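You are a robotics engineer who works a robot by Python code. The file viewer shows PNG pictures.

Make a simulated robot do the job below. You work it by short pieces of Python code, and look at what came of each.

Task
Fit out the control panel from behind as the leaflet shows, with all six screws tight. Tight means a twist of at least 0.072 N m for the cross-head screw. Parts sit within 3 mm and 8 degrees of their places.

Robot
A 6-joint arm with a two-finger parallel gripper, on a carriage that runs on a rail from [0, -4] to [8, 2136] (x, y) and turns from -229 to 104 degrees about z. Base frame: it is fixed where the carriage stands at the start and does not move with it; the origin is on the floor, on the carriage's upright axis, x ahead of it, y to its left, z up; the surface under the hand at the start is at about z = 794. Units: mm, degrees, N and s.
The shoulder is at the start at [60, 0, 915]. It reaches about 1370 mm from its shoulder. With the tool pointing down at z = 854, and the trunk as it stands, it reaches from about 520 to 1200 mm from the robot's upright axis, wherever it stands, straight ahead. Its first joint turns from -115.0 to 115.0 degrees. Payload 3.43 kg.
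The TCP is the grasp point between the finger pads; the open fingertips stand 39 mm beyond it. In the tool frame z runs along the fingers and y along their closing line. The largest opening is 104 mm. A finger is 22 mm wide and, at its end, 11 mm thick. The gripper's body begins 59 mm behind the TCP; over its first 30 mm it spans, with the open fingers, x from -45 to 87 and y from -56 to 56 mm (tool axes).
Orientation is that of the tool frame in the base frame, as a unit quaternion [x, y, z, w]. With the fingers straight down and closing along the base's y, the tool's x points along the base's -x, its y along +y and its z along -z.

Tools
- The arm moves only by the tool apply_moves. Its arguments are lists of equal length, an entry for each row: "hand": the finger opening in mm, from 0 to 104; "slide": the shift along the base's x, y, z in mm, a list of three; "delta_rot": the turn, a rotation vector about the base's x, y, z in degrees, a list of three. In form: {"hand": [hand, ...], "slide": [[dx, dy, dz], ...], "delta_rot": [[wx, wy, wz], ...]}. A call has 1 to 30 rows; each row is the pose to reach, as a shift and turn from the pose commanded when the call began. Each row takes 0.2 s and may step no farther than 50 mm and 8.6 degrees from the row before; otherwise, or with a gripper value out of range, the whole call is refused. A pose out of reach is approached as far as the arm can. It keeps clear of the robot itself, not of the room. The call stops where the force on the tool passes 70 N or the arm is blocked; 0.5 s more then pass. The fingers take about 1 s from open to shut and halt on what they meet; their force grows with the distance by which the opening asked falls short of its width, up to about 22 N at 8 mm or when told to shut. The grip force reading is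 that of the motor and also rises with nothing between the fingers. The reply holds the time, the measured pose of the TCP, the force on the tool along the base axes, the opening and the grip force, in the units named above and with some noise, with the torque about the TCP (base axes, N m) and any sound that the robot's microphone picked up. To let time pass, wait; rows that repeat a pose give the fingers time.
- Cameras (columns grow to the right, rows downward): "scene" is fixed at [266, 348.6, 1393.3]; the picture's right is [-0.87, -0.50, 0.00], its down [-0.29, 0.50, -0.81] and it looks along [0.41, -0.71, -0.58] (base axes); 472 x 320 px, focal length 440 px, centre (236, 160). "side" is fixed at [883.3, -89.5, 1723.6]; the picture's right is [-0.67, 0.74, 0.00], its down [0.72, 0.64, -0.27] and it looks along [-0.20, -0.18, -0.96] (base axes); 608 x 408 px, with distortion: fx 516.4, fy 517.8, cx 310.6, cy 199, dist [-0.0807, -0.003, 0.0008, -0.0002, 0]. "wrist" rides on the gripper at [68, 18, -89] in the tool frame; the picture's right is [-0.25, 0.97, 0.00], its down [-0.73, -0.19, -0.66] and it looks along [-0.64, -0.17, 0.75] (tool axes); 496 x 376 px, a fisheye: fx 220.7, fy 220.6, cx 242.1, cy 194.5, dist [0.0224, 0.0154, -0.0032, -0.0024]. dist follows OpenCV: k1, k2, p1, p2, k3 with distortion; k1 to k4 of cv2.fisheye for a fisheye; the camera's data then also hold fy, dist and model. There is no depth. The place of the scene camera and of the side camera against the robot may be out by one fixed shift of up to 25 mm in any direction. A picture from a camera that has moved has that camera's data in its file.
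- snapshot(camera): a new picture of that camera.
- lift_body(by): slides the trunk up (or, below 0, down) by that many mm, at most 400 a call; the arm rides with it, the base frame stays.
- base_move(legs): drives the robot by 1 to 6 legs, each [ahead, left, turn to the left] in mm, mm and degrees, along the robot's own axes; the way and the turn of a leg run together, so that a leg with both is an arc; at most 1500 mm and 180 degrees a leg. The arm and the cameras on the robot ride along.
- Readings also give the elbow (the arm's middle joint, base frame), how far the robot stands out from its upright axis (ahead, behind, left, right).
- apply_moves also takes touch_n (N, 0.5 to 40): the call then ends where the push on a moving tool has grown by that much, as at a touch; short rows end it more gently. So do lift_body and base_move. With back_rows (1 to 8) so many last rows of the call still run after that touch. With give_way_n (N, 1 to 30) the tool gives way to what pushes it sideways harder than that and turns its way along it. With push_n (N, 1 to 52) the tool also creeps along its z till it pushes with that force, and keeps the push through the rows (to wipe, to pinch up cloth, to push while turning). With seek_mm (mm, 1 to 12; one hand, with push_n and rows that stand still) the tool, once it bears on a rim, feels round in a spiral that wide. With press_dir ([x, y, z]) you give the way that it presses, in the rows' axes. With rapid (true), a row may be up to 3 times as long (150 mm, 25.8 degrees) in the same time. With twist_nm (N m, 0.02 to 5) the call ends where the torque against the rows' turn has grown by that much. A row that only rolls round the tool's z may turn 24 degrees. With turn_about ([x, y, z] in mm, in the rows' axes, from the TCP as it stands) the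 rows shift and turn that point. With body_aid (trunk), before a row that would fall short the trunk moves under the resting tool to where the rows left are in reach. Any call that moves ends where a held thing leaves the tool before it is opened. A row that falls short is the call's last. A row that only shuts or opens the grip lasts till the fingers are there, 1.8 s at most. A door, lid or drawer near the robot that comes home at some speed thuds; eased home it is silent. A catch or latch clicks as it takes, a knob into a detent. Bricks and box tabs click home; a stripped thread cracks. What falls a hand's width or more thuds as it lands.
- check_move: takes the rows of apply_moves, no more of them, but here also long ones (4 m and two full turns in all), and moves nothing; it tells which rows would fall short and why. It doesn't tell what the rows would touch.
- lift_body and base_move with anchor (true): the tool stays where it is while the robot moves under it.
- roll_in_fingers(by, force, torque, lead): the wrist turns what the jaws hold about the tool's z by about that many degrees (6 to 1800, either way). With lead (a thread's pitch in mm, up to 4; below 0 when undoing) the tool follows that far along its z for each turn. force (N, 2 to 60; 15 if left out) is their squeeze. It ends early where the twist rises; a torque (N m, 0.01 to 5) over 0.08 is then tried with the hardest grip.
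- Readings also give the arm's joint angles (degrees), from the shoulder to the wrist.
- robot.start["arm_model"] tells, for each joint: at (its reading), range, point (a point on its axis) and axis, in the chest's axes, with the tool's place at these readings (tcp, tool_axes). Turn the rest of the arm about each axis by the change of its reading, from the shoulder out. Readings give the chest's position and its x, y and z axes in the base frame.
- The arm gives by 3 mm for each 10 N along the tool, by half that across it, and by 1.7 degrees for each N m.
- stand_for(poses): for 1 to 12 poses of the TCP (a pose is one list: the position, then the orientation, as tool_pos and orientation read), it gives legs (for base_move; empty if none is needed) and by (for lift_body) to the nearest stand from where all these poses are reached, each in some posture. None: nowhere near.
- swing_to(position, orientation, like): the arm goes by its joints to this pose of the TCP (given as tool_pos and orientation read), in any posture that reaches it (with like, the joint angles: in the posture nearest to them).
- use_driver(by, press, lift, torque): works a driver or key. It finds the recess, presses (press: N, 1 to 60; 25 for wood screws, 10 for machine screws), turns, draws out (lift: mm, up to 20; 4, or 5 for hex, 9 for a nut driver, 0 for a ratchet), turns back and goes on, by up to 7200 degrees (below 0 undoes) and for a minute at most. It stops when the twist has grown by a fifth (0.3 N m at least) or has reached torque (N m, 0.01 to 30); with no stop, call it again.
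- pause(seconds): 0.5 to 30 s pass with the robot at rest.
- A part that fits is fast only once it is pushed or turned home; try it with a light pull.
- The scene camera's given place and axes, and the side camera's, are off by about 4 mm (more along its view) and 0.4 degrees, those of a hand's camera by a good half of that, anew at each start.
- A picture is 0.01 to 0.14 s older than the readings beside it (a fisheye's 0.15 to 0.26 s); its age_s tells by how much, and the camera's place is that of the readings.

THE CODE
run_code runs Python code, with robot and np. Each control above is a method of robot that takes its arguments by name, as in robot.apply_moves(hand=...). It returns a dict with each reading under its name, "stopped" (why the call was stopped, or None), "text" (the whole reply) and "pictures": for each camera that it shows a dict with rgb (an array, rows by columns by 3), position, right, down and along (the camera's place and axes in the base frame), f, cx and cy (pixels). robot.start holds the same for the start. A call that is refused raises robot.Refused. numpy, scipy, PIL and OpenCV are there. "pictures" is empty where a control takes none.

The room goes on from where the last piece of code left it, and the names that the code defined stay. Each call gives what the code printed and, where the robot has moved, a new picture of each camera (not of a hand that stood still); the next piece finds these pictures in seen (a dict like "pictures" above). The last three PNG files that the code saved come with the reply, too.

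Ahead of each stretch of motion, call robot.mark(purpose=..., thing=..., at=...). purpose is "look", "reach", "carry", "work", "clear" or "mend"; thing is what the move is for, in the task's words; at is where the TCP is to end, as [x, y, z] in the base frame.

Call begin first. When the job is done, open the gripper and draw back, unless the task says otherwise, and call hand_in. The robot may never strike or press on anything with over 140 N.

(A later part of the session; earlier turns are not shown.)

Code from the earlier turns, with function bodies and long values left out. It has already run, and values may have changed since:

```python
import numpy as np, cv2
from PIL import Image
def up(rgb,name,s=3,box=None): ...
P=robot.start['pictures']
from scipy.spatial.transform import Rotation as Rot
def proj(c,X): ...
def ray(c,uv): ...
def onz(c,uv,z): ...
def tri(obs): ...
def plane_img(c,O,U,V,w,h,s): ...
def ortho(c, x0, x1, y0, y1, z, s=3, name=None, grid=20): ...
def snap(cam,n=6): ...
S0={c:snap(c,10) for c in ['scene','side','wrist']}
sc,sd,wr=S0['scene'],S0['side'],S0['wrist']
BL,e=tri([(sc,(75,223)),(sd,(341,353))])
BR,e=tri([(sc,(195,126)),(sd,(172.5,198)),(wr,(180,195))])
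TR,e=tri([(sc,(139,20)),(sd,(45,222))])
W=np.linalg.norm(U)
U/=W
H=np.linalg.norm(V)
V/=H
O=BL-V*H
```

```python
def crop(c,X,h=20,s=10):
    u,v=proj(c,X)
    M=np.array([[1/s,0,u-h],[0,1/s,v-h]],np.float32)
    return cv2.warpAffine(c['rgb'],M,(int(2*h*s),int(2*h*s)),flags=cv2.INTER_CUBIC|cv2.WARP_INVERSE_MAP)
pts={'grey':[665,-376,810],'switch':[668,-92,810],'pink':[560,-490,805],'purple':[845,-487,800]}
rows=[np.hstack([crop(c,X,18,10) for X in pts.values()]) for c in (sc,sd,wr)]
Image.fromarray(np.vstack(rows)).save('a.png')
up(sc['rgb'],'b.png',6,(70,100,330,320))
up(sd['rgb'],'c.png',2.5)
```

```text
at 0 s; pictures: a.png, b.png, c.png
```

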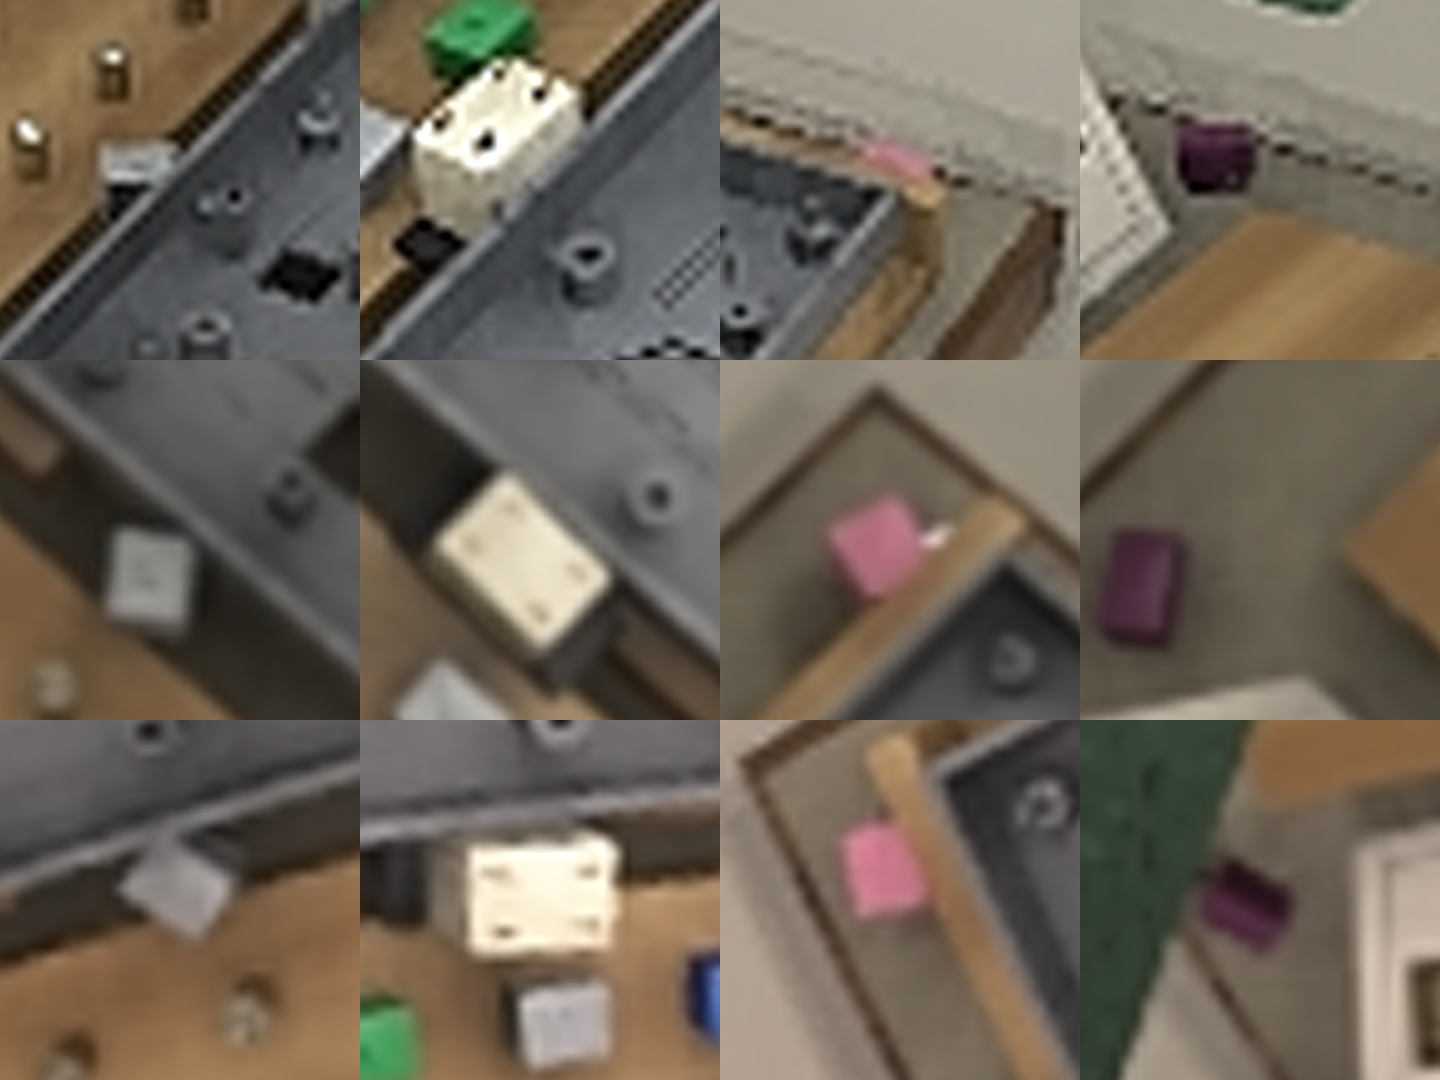

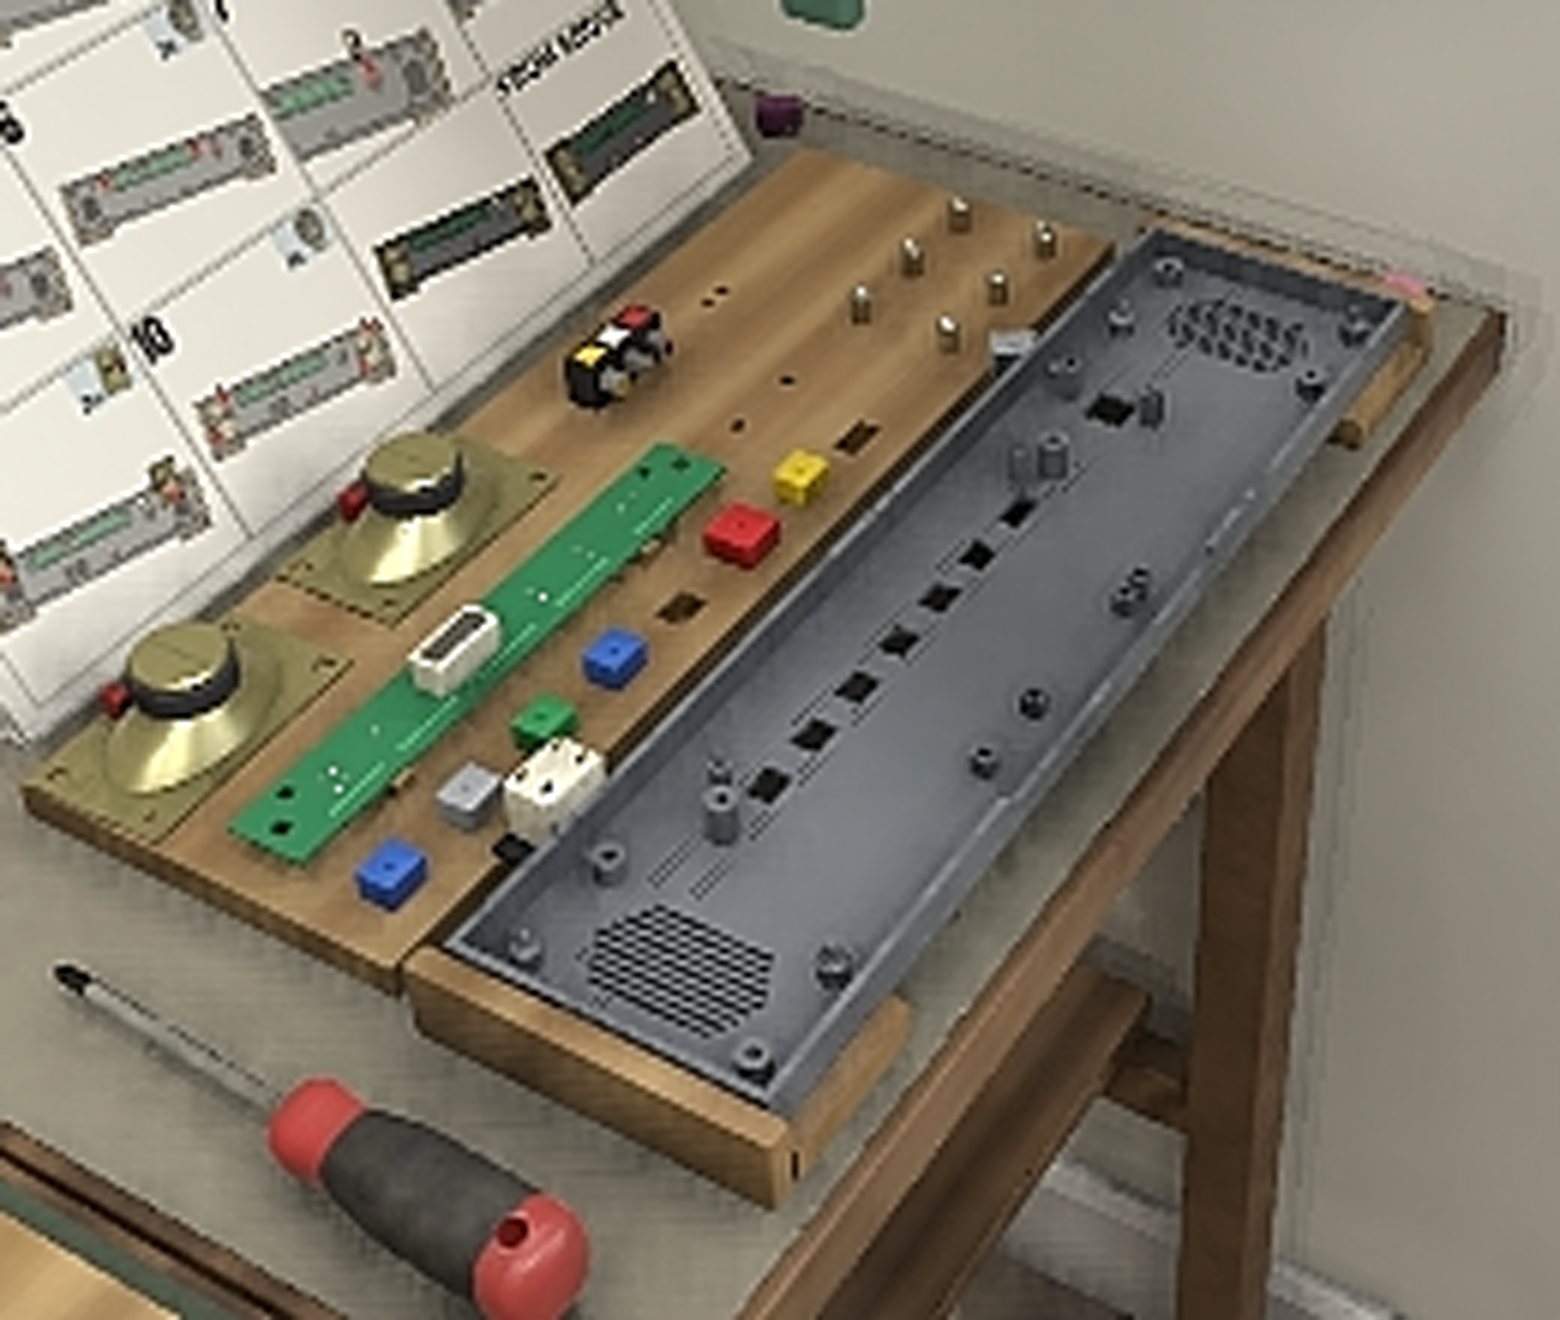

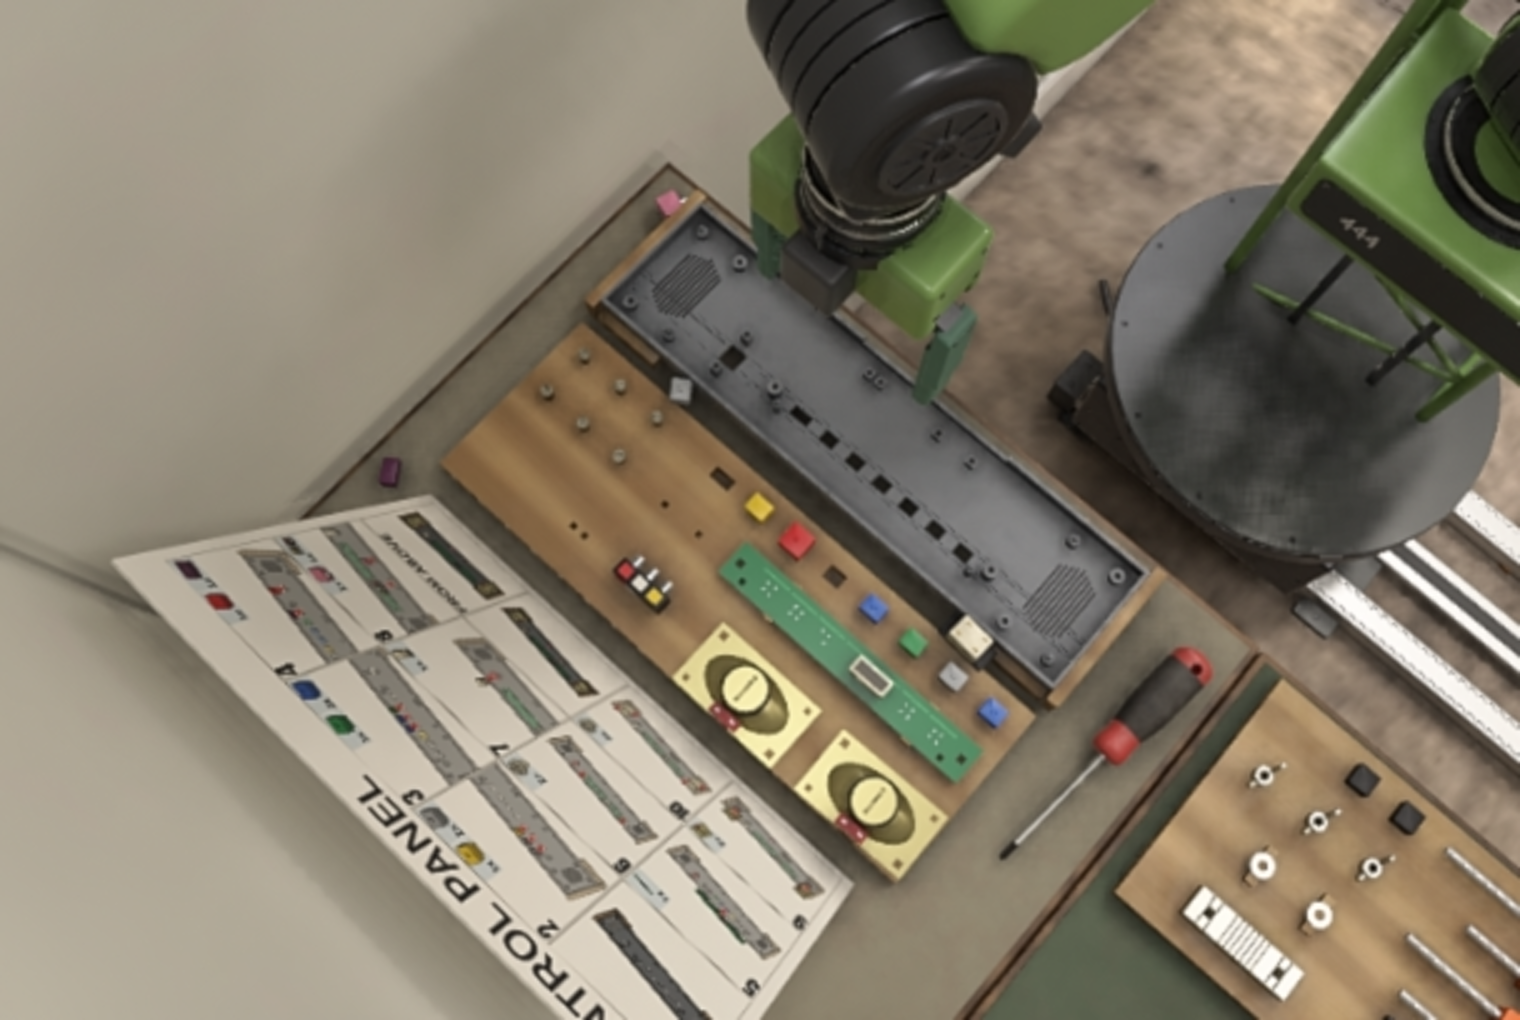

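```python
from scipy.optimize import least_squares
def o2p(c,u,v): return proj(c,[860-v/2.4,60-u/2.4,810])
F={'h1':[(470,553),(487,587),(456,567)],'h2':[(533,553),(548,587),(519,567)],'h3':[(595,553),(608,587),(581,567)],
'h4':[(657,553),(669,587),(642,567)],'h5':[(720,553),(729,587),(705,567)],'h6':[(782,553),(790,587),(766,567)],
'h7':[(849,553),(854,587),(833,567)],'h8':[(1017,554),(1016,589),(1000,566)],
'bL':[(414,562),(419,582),(427,545)],'bR':[(921,563),(923,582),(937,546)],
'sL1':[(339,509),(352,536),(339,507)],'sL2':[(242,702),(255,726),(240,701)],'sR1':[(1234,511),(1229,539),(1237,506)],'sR2':[(1136,704),(1134,727),(1139,702)],
't1':[(838,270),(843,318),(816,292)],'t2':[(919,270),(921,318),(895,292)],'t3':[(984,133),(984,187),(962,157)],'t4':[(1011,133),(1008,187),(986,157)],
'p1':[(245,279),(261,314),(241,282)],'p2':[(274,257),(290,292),(270,260)],'p3':[(723,258),(730,293),(720,260)],'p4':[(748,280),(754,314),(745,281)],
'blueA':[(255,376),(269,407),(252,375)],'greyA':[(345,376),(357,407),(342,375)],'green':[(434,376),(446,407),(432,375)],'blueB':[(524,376),(534,407),(521,375)],
'red':[(703,376),(709,408),(703,374)],'yellow':[(792,377),(797,407),(792,375)],'greyB':[(1045,445),(1046,472),(1052,439)],
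'tip':[(92,197),(134,257),(62,239)],'switch':[(366,449),(363,462),(389,417)],'rcaW':[(853,137),(855,156),(874,111)],
'spk2':[(595,124),(590,121),(634,74)],'pink':[(1321,707),(1313,736),None],
'scr1':[(1041,378),(1042,406),(1046,373)],'scr2':[(1131,378),(1132,406),(1137,373)],'scr3':[(1222,378),(1221,406),(1232,373)],
'scr4':[(1042,280),(1043,311),(1050,273)],'scr5':[(1132,280),(1131,311),(1142,272)],'scr6':[(1223,280),None,(1233,272)],
'tabc':[(1382,768),(1358,808),(1322,803)],'trayc':[(1273,53),None,(1251,76)],'panc1':[(205,476),(213,497),(215,462)],'panc2':[(206,743),(213,763),(222,730)],
'rA':[(566,692),(575,717),(565,690)],'rB':[(643,692),(652,717),(641,690)],'jA':[(785,697),(790,722),(785,696)],'jB':[(811,697),(816,722),(811,694)]}
cams0=[sd,wr,sc]
def adj(c,p):
    c=dict(c);R=Rot.from_rotvec(p[3:6]).as_matrix()
    c['position']=c['position']+p[:3]
    for k in('right','down','along'):c[k]=R@c[k]
    return c
obs={k:[(i,o2p(cams0[i],*uv)) for i,uv in enumerate(v) if uv] for k,v in F.items()}
names=list(F);X0=np.array([tri([(cams0[i],uv) for i,uv in obs[k]])[0] for k in names])
def res(p):
    sh=p[18:21];cs=[adj(cams0[i],p[6*i:6*i+6]+(np.r_[sh,0,0,0] if i!=1 else 0)) for i in range(3)]
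    X=p[21:].reshape(-1,3);r=[]
    for k,x in zip(names,X):
        for i,uv in obs[k]: r+=list((proj(cs[i],x)-uv)/0.35)
    for i in range(3):
        s=(2.3,0.004) if i==1 else (4,0.007)
        r+=list(p[6*i:6*i+3]/s[0])+list(p[6*i+3:6*i+6]/s[1])
    r+=list(sh/12)
    return np.array(r)
sol=least_squares(res,np.r_[np.zeros(21),X0.ravel()],loss='soft_l1',x_scale='jac')
p=sol.x;print(np.round(p[:18].reshape(3,6),4),p[18:21],np.std(sol.fun))
for k,x in zip(names,p[21:].reshape(-1,3)):print(k,np.round(x,1))
```

```text
[[ 8.400e-02 -9.120e-02 -4.801e-01 -1.000e-04 -1.700e-03 -0.000e+00]
 [ 2.804e-01  7.420e-02  8.910e-02 -1.200e-03 -2.000e-04 -5.000e-04]
 [-9.521e-01 -1.332e-01  2.077e-01  3.800e-03  2.300e-03 -2.000e-04]] [-9.77904412 -2.04732225 -2.47555465] 0.4546537000387409
h1 [ 618.2 -138.9  794.2]
h2 [ 618.1 -165.5  794.2]
h3 [ 618.1 -191.6  794.3]
h4 [ 618.2 -218.   793.9]
h5 [ 618.1 -244.3  794.1]
h6 [ 618.1 -270.7  793.7]
h7 [ 618.1 -298.8  793.9]
h8 [ 617.6 -369.5  793.9]
bL [ 618.2 -114.7  809.1]
bR [ 617.9 -325.4  808.6]
sL1 [638.7 -83.6 802. ]
sL2 [557.8 -42.5 801.9]
sR1 [ 637.7 -458.   801.9]
sR2 [ 557.  -417.2  801.8]
t1 [ 737.  -294.7  790.6]
t2 [ 737.2 -329.   790.2]
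t3 [ 795. -357.  790.]
t4 [ 795.2 -368.1  789.6]
p1 [734.5 -43.9 799.9]
p2 [743.8 -56.2 799.8]
p3 [ 743.4 -244.7  799.7]
p4 [ 734.2 -255.   800. ]
blueA [694.2 -48.  801.2]
greyA [694.2 -85.6 801.2]
green [ 694.2 -123.3  801. ]
blueB [ 694.2 -160.9  800.8]
red [ 694.  -235.9  801.3]
yellow [ 693.8 -273.3  801.4]
greyB [ 665.6 -378.9  803.4]
tip [767.3  22.2 783.1]
switch [666.5 -94.3 815.4]
rcaW [ 795.1 -296.7  810.7]
spk2 [ 801.4 -188.4  821.6]
pink [ 553.4 -497.6  795.6]
scr1 [ 693.6 -377.3  802.8]
scr2 [ 693.6 -415.3  802.8]
scr3 [ 693.4 -453.2  803.4]
scr4 [ 734.4 -377.8  803.1]
scr5 [ 734.4 -415.3  803.4]
scr6 [ 734.5 -453.3  803.6]
tabc [ 521.  -531.2  777.4]
trayc [ 828.9 -479.8  789.9]
panc1 [653.8 -27.9 807.8]
panc2 [542.5 -29.1 809.8]
rA [ 561.8 -178.5  801.7]
rB [ 561.8 -211.1  801. ]
jA [ 559.5 -270.3  801.4]
jB [ 559.7 -281.2  801.7]
at 0 s; pictures: none, as the robot has not moved
```

```python
PT={k:x for k,x in zip(names,p[21:].reshape(-1,3))}
sh=p[18:21]
SDp=p[0:6]+np.r_[sh,0,0,0]; SCp=p[12:18]+np.r_[sh,0,0,0]
for i in range(4):
    r=robot.snapshot(camera='wrist');q=r['pictures']['wrist'];print(q['position'],q['right'],q['along'],q['rgb'].mean(),q['age_s'])
print([m for m in dir(robot) if not m.startswith('_')])
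```

```text
[ 560.4 -239.9 1166.5] [2.522e-01 9.677e-01 7.000e-04] [ 0.6357 -0.1651 -0.7541] 106.67333705101808 0.234
[ 560.4 -239.9 1166.5] [2.522e-01 9.677e-01 7.000e-04] [ 0.6357 -0.1651 -0.7541] 109.13497340425532 0.234
[ 560.4 -239.9 1166.5] [2.522e-01 9.677e-01 7.000e-04] [ 0.6357 -0.1651 -0.7541] 114.53377016129032 0.234
[ 560.4 -239.9 1166.5] [2.522e-01 9.677e-01 7.000e-04] [ 0.6357 -0.1651 -0.7541] 108.77111752173415 0.234
['Refused', 'start']
at 0 s; pictures: none, as the robot has not moved
```

```python
from scipy.spatial.transform import Slerp
from scipy.interpolate import PchipInterpolator
R0=Rot.from_matrix(np.diag([-1.,1,-1]))
def Ry(yaw): return Rot.from_euler('z',yaw,degrees=True)*R0
ST={'r':robot.start,'hand':104.}
LOG=[]
def upd(r,show=True):
    ST['r']=r
    LOG.append({k:v for k,v in r.items() if k!='pictures'})
    if show:
        R=Rot.from_quat(r['orientation']); e=(R*R0.inv()).as_euler('zyx',degrees=True)
        print('t',r['t'],'pos',r['tool_pos'],'ypr',np.round(e,2),'F',r['wrist_force'],'M',r['moment'],'w',r['grip_width'],'gf',r['gripper_force'],'stop:',r['stopped'])
        known={'stopped','text','t','tool_pos','orientation','wrist_force','moment','grip_width','gripper_force','joint angles','elbow','trunk travel left (down, up)','robot x, y, heading','stands out','chest position','chest axes','pictures'}
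        ex={k:v for k,v in r.items() if k not in known}
        if ex: print('   ',ex)
    return r
def pos(): return np.array(ST['r']['tool_pos'],float)
def ori(): return Rot.from_quat(ST['r']['orientation'])
def rows_for(wps,v=38.,w=7.5,ease=True):
    # wps: list of (pos, Rot or None, hand or None); a smooth path through them from the present pose
    p0,r0=pos(),ori();Ps=[p0];Rv=[np.zeros(3)];Hs=[ST['hand']]
    for P_,R_,H_ in wps:
        Ps.append(np.array(P_,float) if P_ is not None else Ps[-1])
        if R_ is None: Rv.append(Rv[-1])
        else:
            rv=(R_*r0.inv()).as_rotvec(degrees=True);n=np.linalg.norm(rv)
            if n>1e-6:
                alt=rv*(1-360/n)
                if np.linalg.norm(alt-Rv[-1])<np.linalg.norm(rv-Rv[-1]): rv=alt
            Rv.append(rv)
        Hs.append(Hs[-1] if H_ is None else H_)
    Ps=np.array(Ps)-p0;Rv=np.array(Rv);Hs=np.array(Hs,float)
    d=np.maximum(np.maximum(np.linalg.norm(np.diff(Ps,axis=0),axis=1)/v,np.linalg.norm(np.diff(Rv,axis=0),axis=1)/w),0.3)
    T=np.r_[0,np.cumsum(d)]
    f=PchipInterpolator(T,np.c_[Ps,Rv,Hs])
    n=max(1,int(np.ceil(T[-1]*(1.15 if ease else 1)-1e-6)))
    while True:
        s=np.arange(1,n+1)/n
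        if ease and n>2: s=0.65*s+0.35*(3*s**2-2*s**3)
        Y=f(s*T[-1]);Z=np.vstack([np.zeros(7),Y])
        dr=(Rot.from_rotvec(Z[1:,3:6],degrees=True)*Rot.from_rotvec(Z[:-1,3:6],degrees=True).inv()).magnitude()*180/np.pi
        if np.linalg.norm(np.diff(Z[:,:3],axis=0),axis=1).max()<49 and dr.max()<8.45: break
        n+=1
    return Y
def run_rows(Y,show=True,**kw):
    Y=np.asarray(Y,float);p0=np.zeros(3);r0=Rot.identity()
    for a in range(0,len(Y),30):
        Z=Y[a:a+30]
        Rr=Rot.from_rotvec(Z[:,3:6],degrees=True)
        dr=Z[:,3:6] if a==0 else (Rr*r0.inv()).as_rotvec(degrees=True)
        r=robot.apply_moves(hand=[float(np.clip(h,0,104)) for h in Z[:,6]],slide=(Z[:,:3]-p0).tolist(),delta_rot=np.asarray(dr).tolist(),**kw)
        ST['hand']=float(Z[-1,6]);p0=Z[-1,:3];r0=Rr[-1]
        upd(r,show)
        if r['stopped']: break
    return r
def go(wps,v=38.,w=7.5,ease=True,**kw): return run_rows(rows_for(wps,v,w,ease),**kw)
def rel(d,n=1,hand=None,rot=(0,0,0),**kw):
    h=ST['hand'] if hand is None else hand
    return run_rows([np.r_[np.array(d,float)*(i+1)/n,np.array(rot,float)*(i+1)/n,h] for i in range(n)],**kw)
def grip(h,n=1): return run_rows([[0,0,0,0,0,0,h]]*n)
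VIEWS={}
def look(name,n=8,cam='wrist'):
    c=snap(cam,n);c['tp']=pos();c['tq']=ori().as_quat();c['w']=ST['r']['grip_width'];VIEWS[name]=c;return c
wr['tp']=pos();wr['tq']=ori().as_quat();wr['w']=104.1;VIEWS['v0']=wr
robot.mark(purpose='reach',thing='grey button on the tray',at=[694,-85.6,833])
go([([690,-100,940],Ry(0),36),([694,-85.6,882],Ry(0),28)])
c=look('v1');up(c['rgb'],'a.png',3)
print(c['position'],c['right'],c['along'])
```

```text
t 2.3 pos [695.1, -85.0, 883.0] ypr [-0.11  0.23 -0.11] F [-0.4, -0.1, -0.1] M [0.0, -0.02, 0.02] w 27.7 gf 0.1 stop: None
    {"joints allow a turn about the tool's z of": [180.0, -160.0]}
[626.6 -67.8 974.5] [ 0.256   0.9666 -0.0014] [ 0.6348 -0.1692 -0.7539]
at 2 s; pictures: scene, wrist, side, a.png
```

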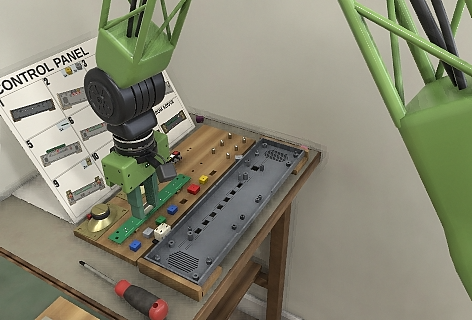

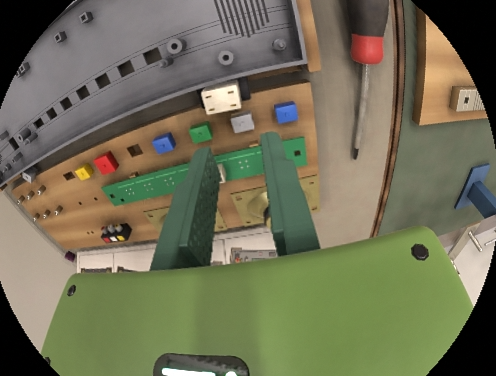

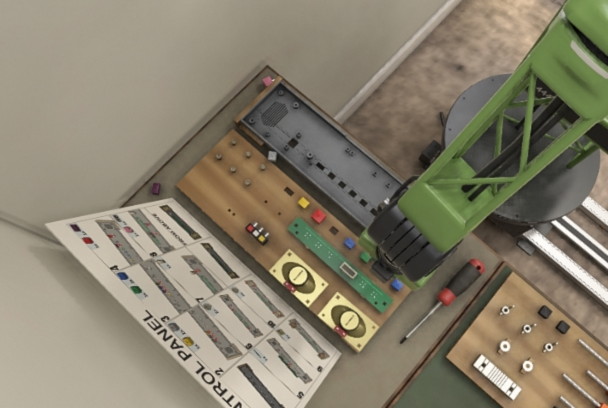

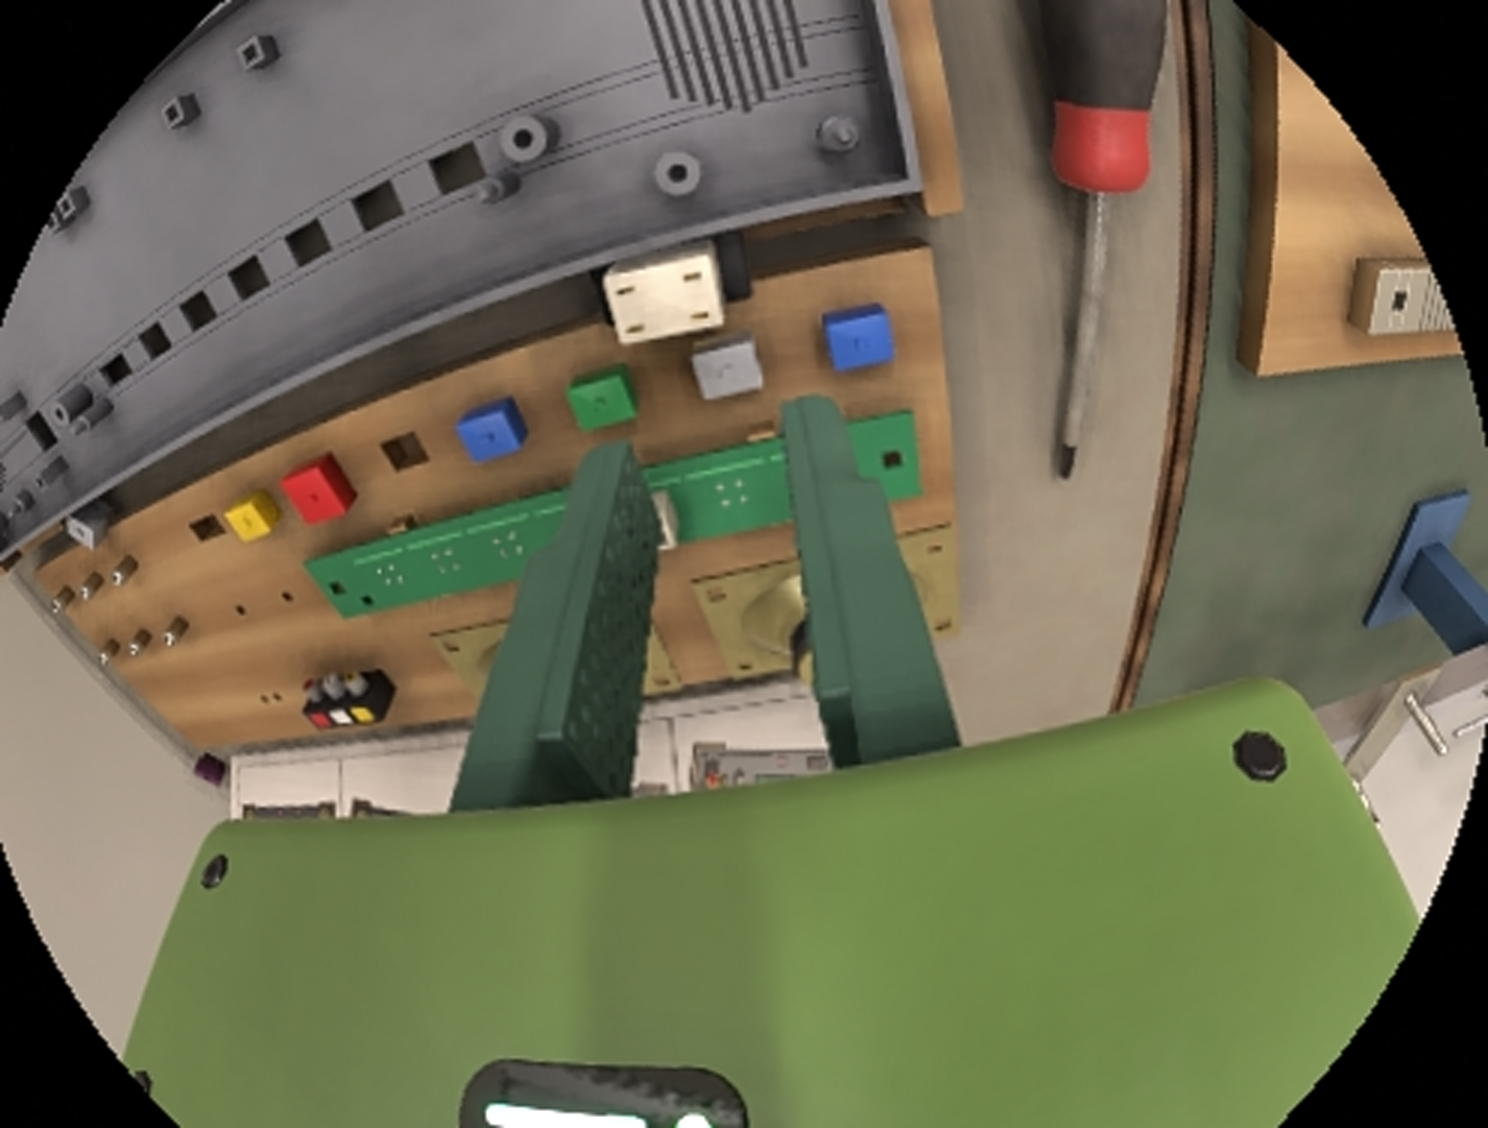

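```python
def tool_cam(c):
    R=Rot.from_quat(c['tq']).inv();d=dict(c)
    d['position']=R.apply(c['position']-c['tp'])
    for k in('right','down','along'):d[k]=R.apply(c[k])
    return d
for n in('v0','v1'):
    d=tool_cam(VIEWS[n]);print(d['position'],d['right'],d['down'],d['along'])
def gridim(im,a0,b0,s,step=10,da=1,db=1):
    im=im.copy();h,w=im.shape[:2]
    for k in range(-2000,2000,step):
        u=int(round((k-a0)*da*s));v=int(round((k-b0)*db*s))
        if 0<=u<w: cv2.line(im,(u,0),(u,10),(255,255,0),1);cv2.putText(im,str(k),(u-12,22),0,0.4,(255,255,0),1)
        if 0<=v<h: cv2.line(im,(0,v),(10,v),(255,255,0),1);cv2.putText(im,str(k),(12,v+4),0,0.4,(255,255,0),1)
    return im
ims=[]
for n,sg in(('v0',-1),('v0',1),('v1',-1)):
    c=VIEWS[n];d=tool_cam(c)
    ims.append(gridim(plane_img(d,[-30,sg*c['w']/2,-50],[1,0,0],[0,0,1],60,120,8),-30,-50,8))
Image.fromarray(np.hstack(ims)).save('a.png')
ortho(VIEWS['v1'],590,780,-260,0,801,5.5,'b.png',10)
sc1=look('v1s',4,'scene');up(sc1['rgb'],'c.png',9,(100,140,220,260))
```

```text
[ 68.4         16.61816658 -90.93341817] [-0.2522      0.96769666 -0.0026354 ] [-0.7297     -0.19191302 -0.65631749] [-0.6357     -0.16359147  0.75442869]
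[ 68.8995984   16.87984112 -91.25928064] [-0.25406598  0.96710991 -0.00155384] [-0.72675121 -0.19206078 -0.65952724] [-0.6381468  -0.16642146  0.75168973]
at 2 s; pictures: a.png, b.png, c.png
```

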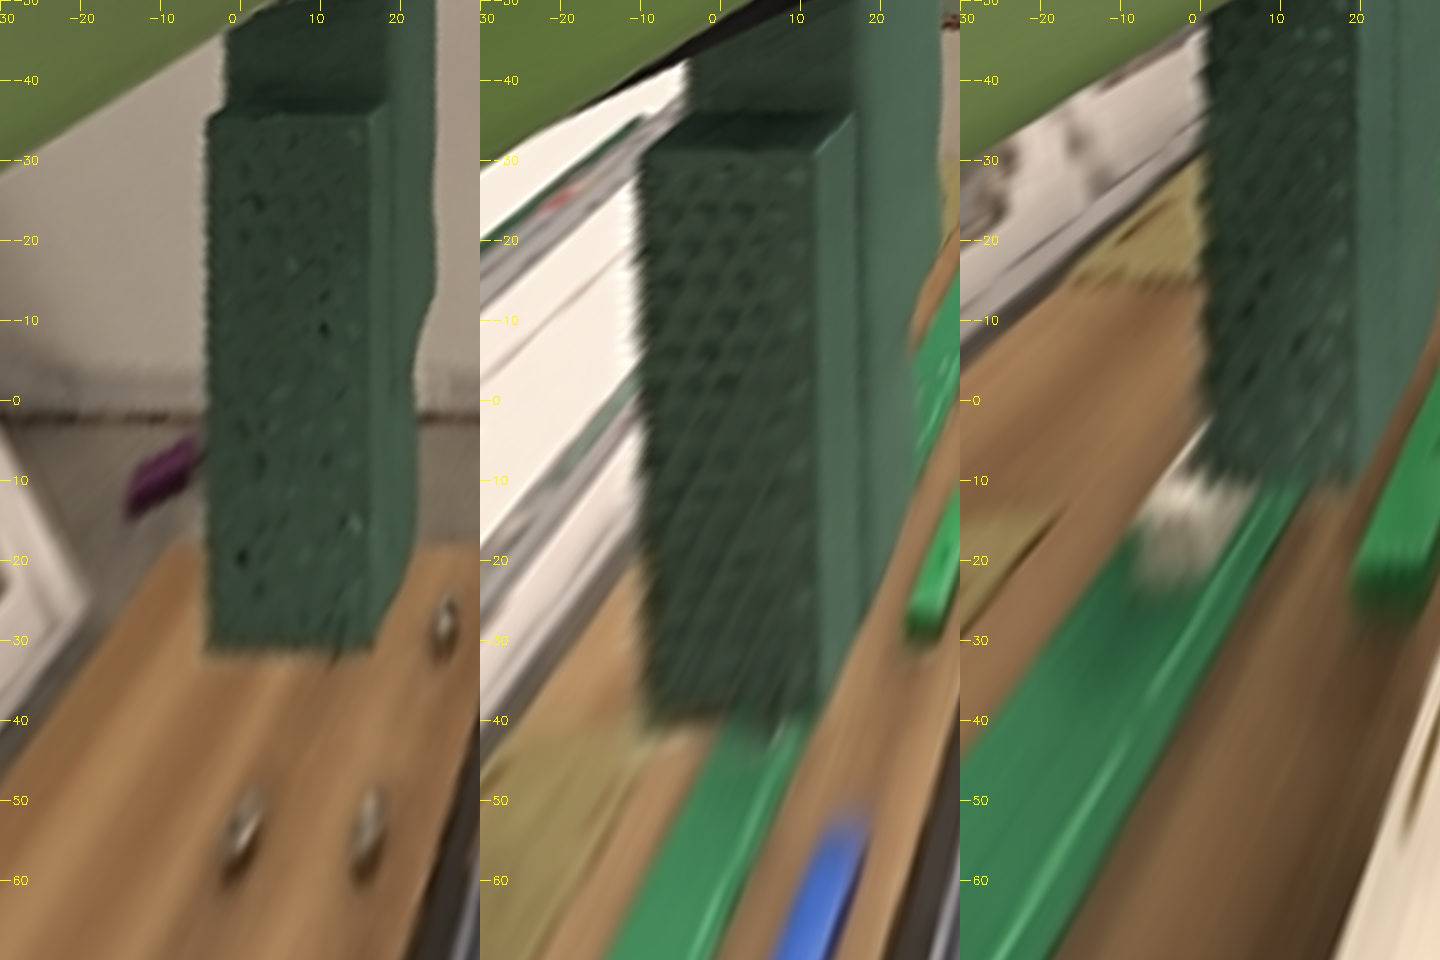

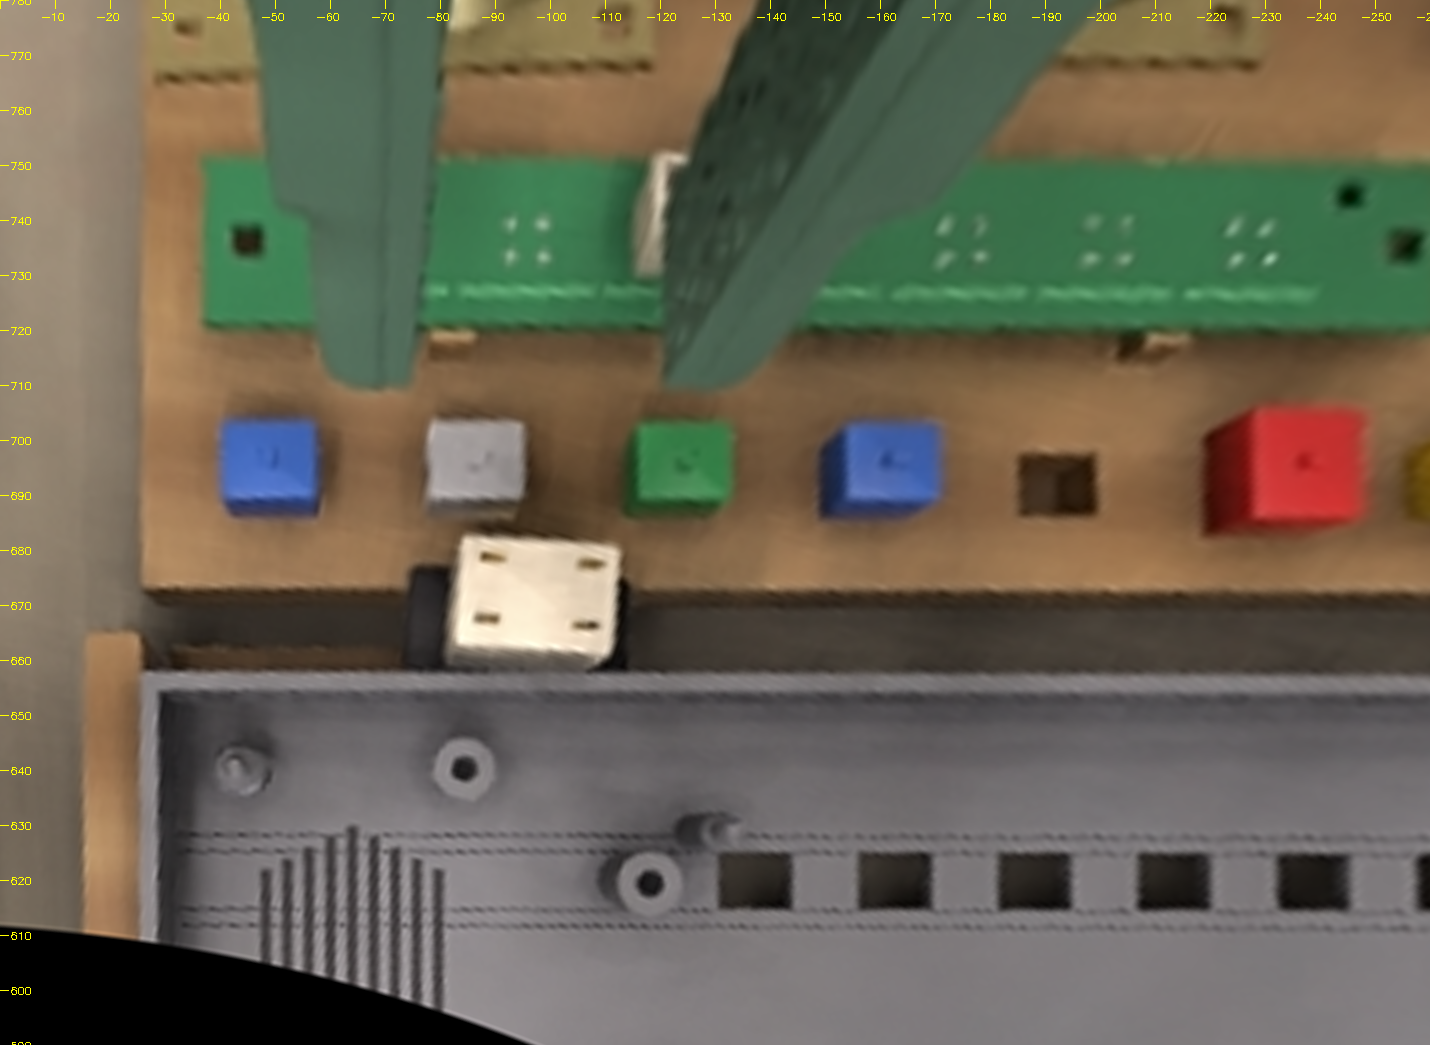

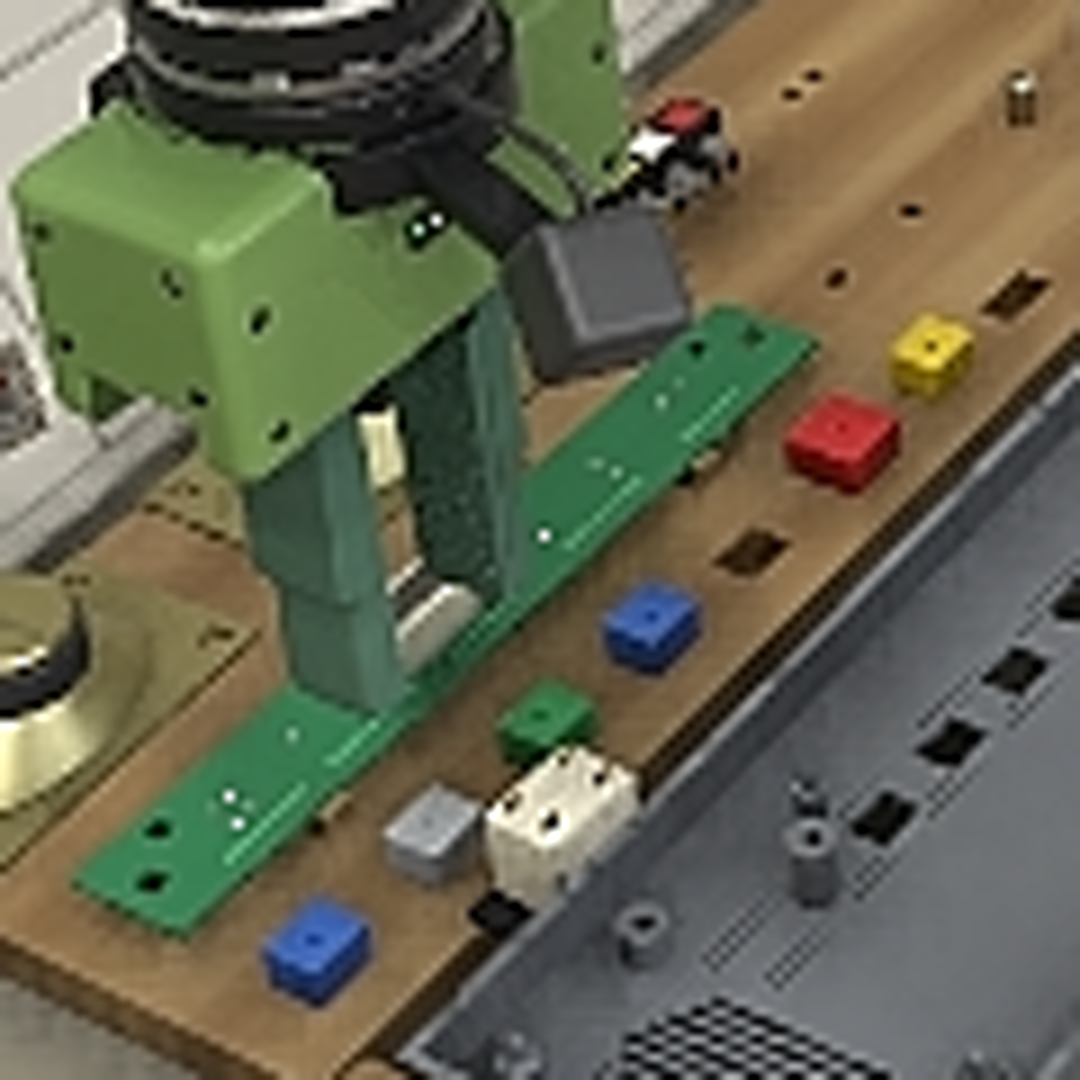

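```python
ims=[]
for n in('v0','v1'):
    c=VIEWS[n];d=tool_cam(c)
    ims.append(gridim(plane_img(d,[11,-80,-50],[0,1,0],[0,0,1],160,100,6),-80,-50,6))
Image.fromarray(np.vstack(ims)).save('a.png')
SC=adj(sc,SCp);SD=adj(sd,SDp)
def fixed(c,par): return adj(c,par)
s1=adj(sc1,SCp)
tp=pos()
print(tp)
ims=[gridim(plane_img(s1,[tp[0]-11,tp[1]+60,tp[2]+70],[0,-1,0],[0,0,-1],120,130,6),-60,-70,6)]
t0=wr['tp']
ims.append(gridim(plane_img(SC,[t0[0]-11,t0[1]+80,t0[2]+70],[0,-1,0],[0,0,-1],160,130,6),-80,-70,6))
Image.fromarray(np.hstack(ims)).save('b.png')
```

```text
[695.1 -85.  883. ]
at 2 s; pictures: a.png, b.png
```

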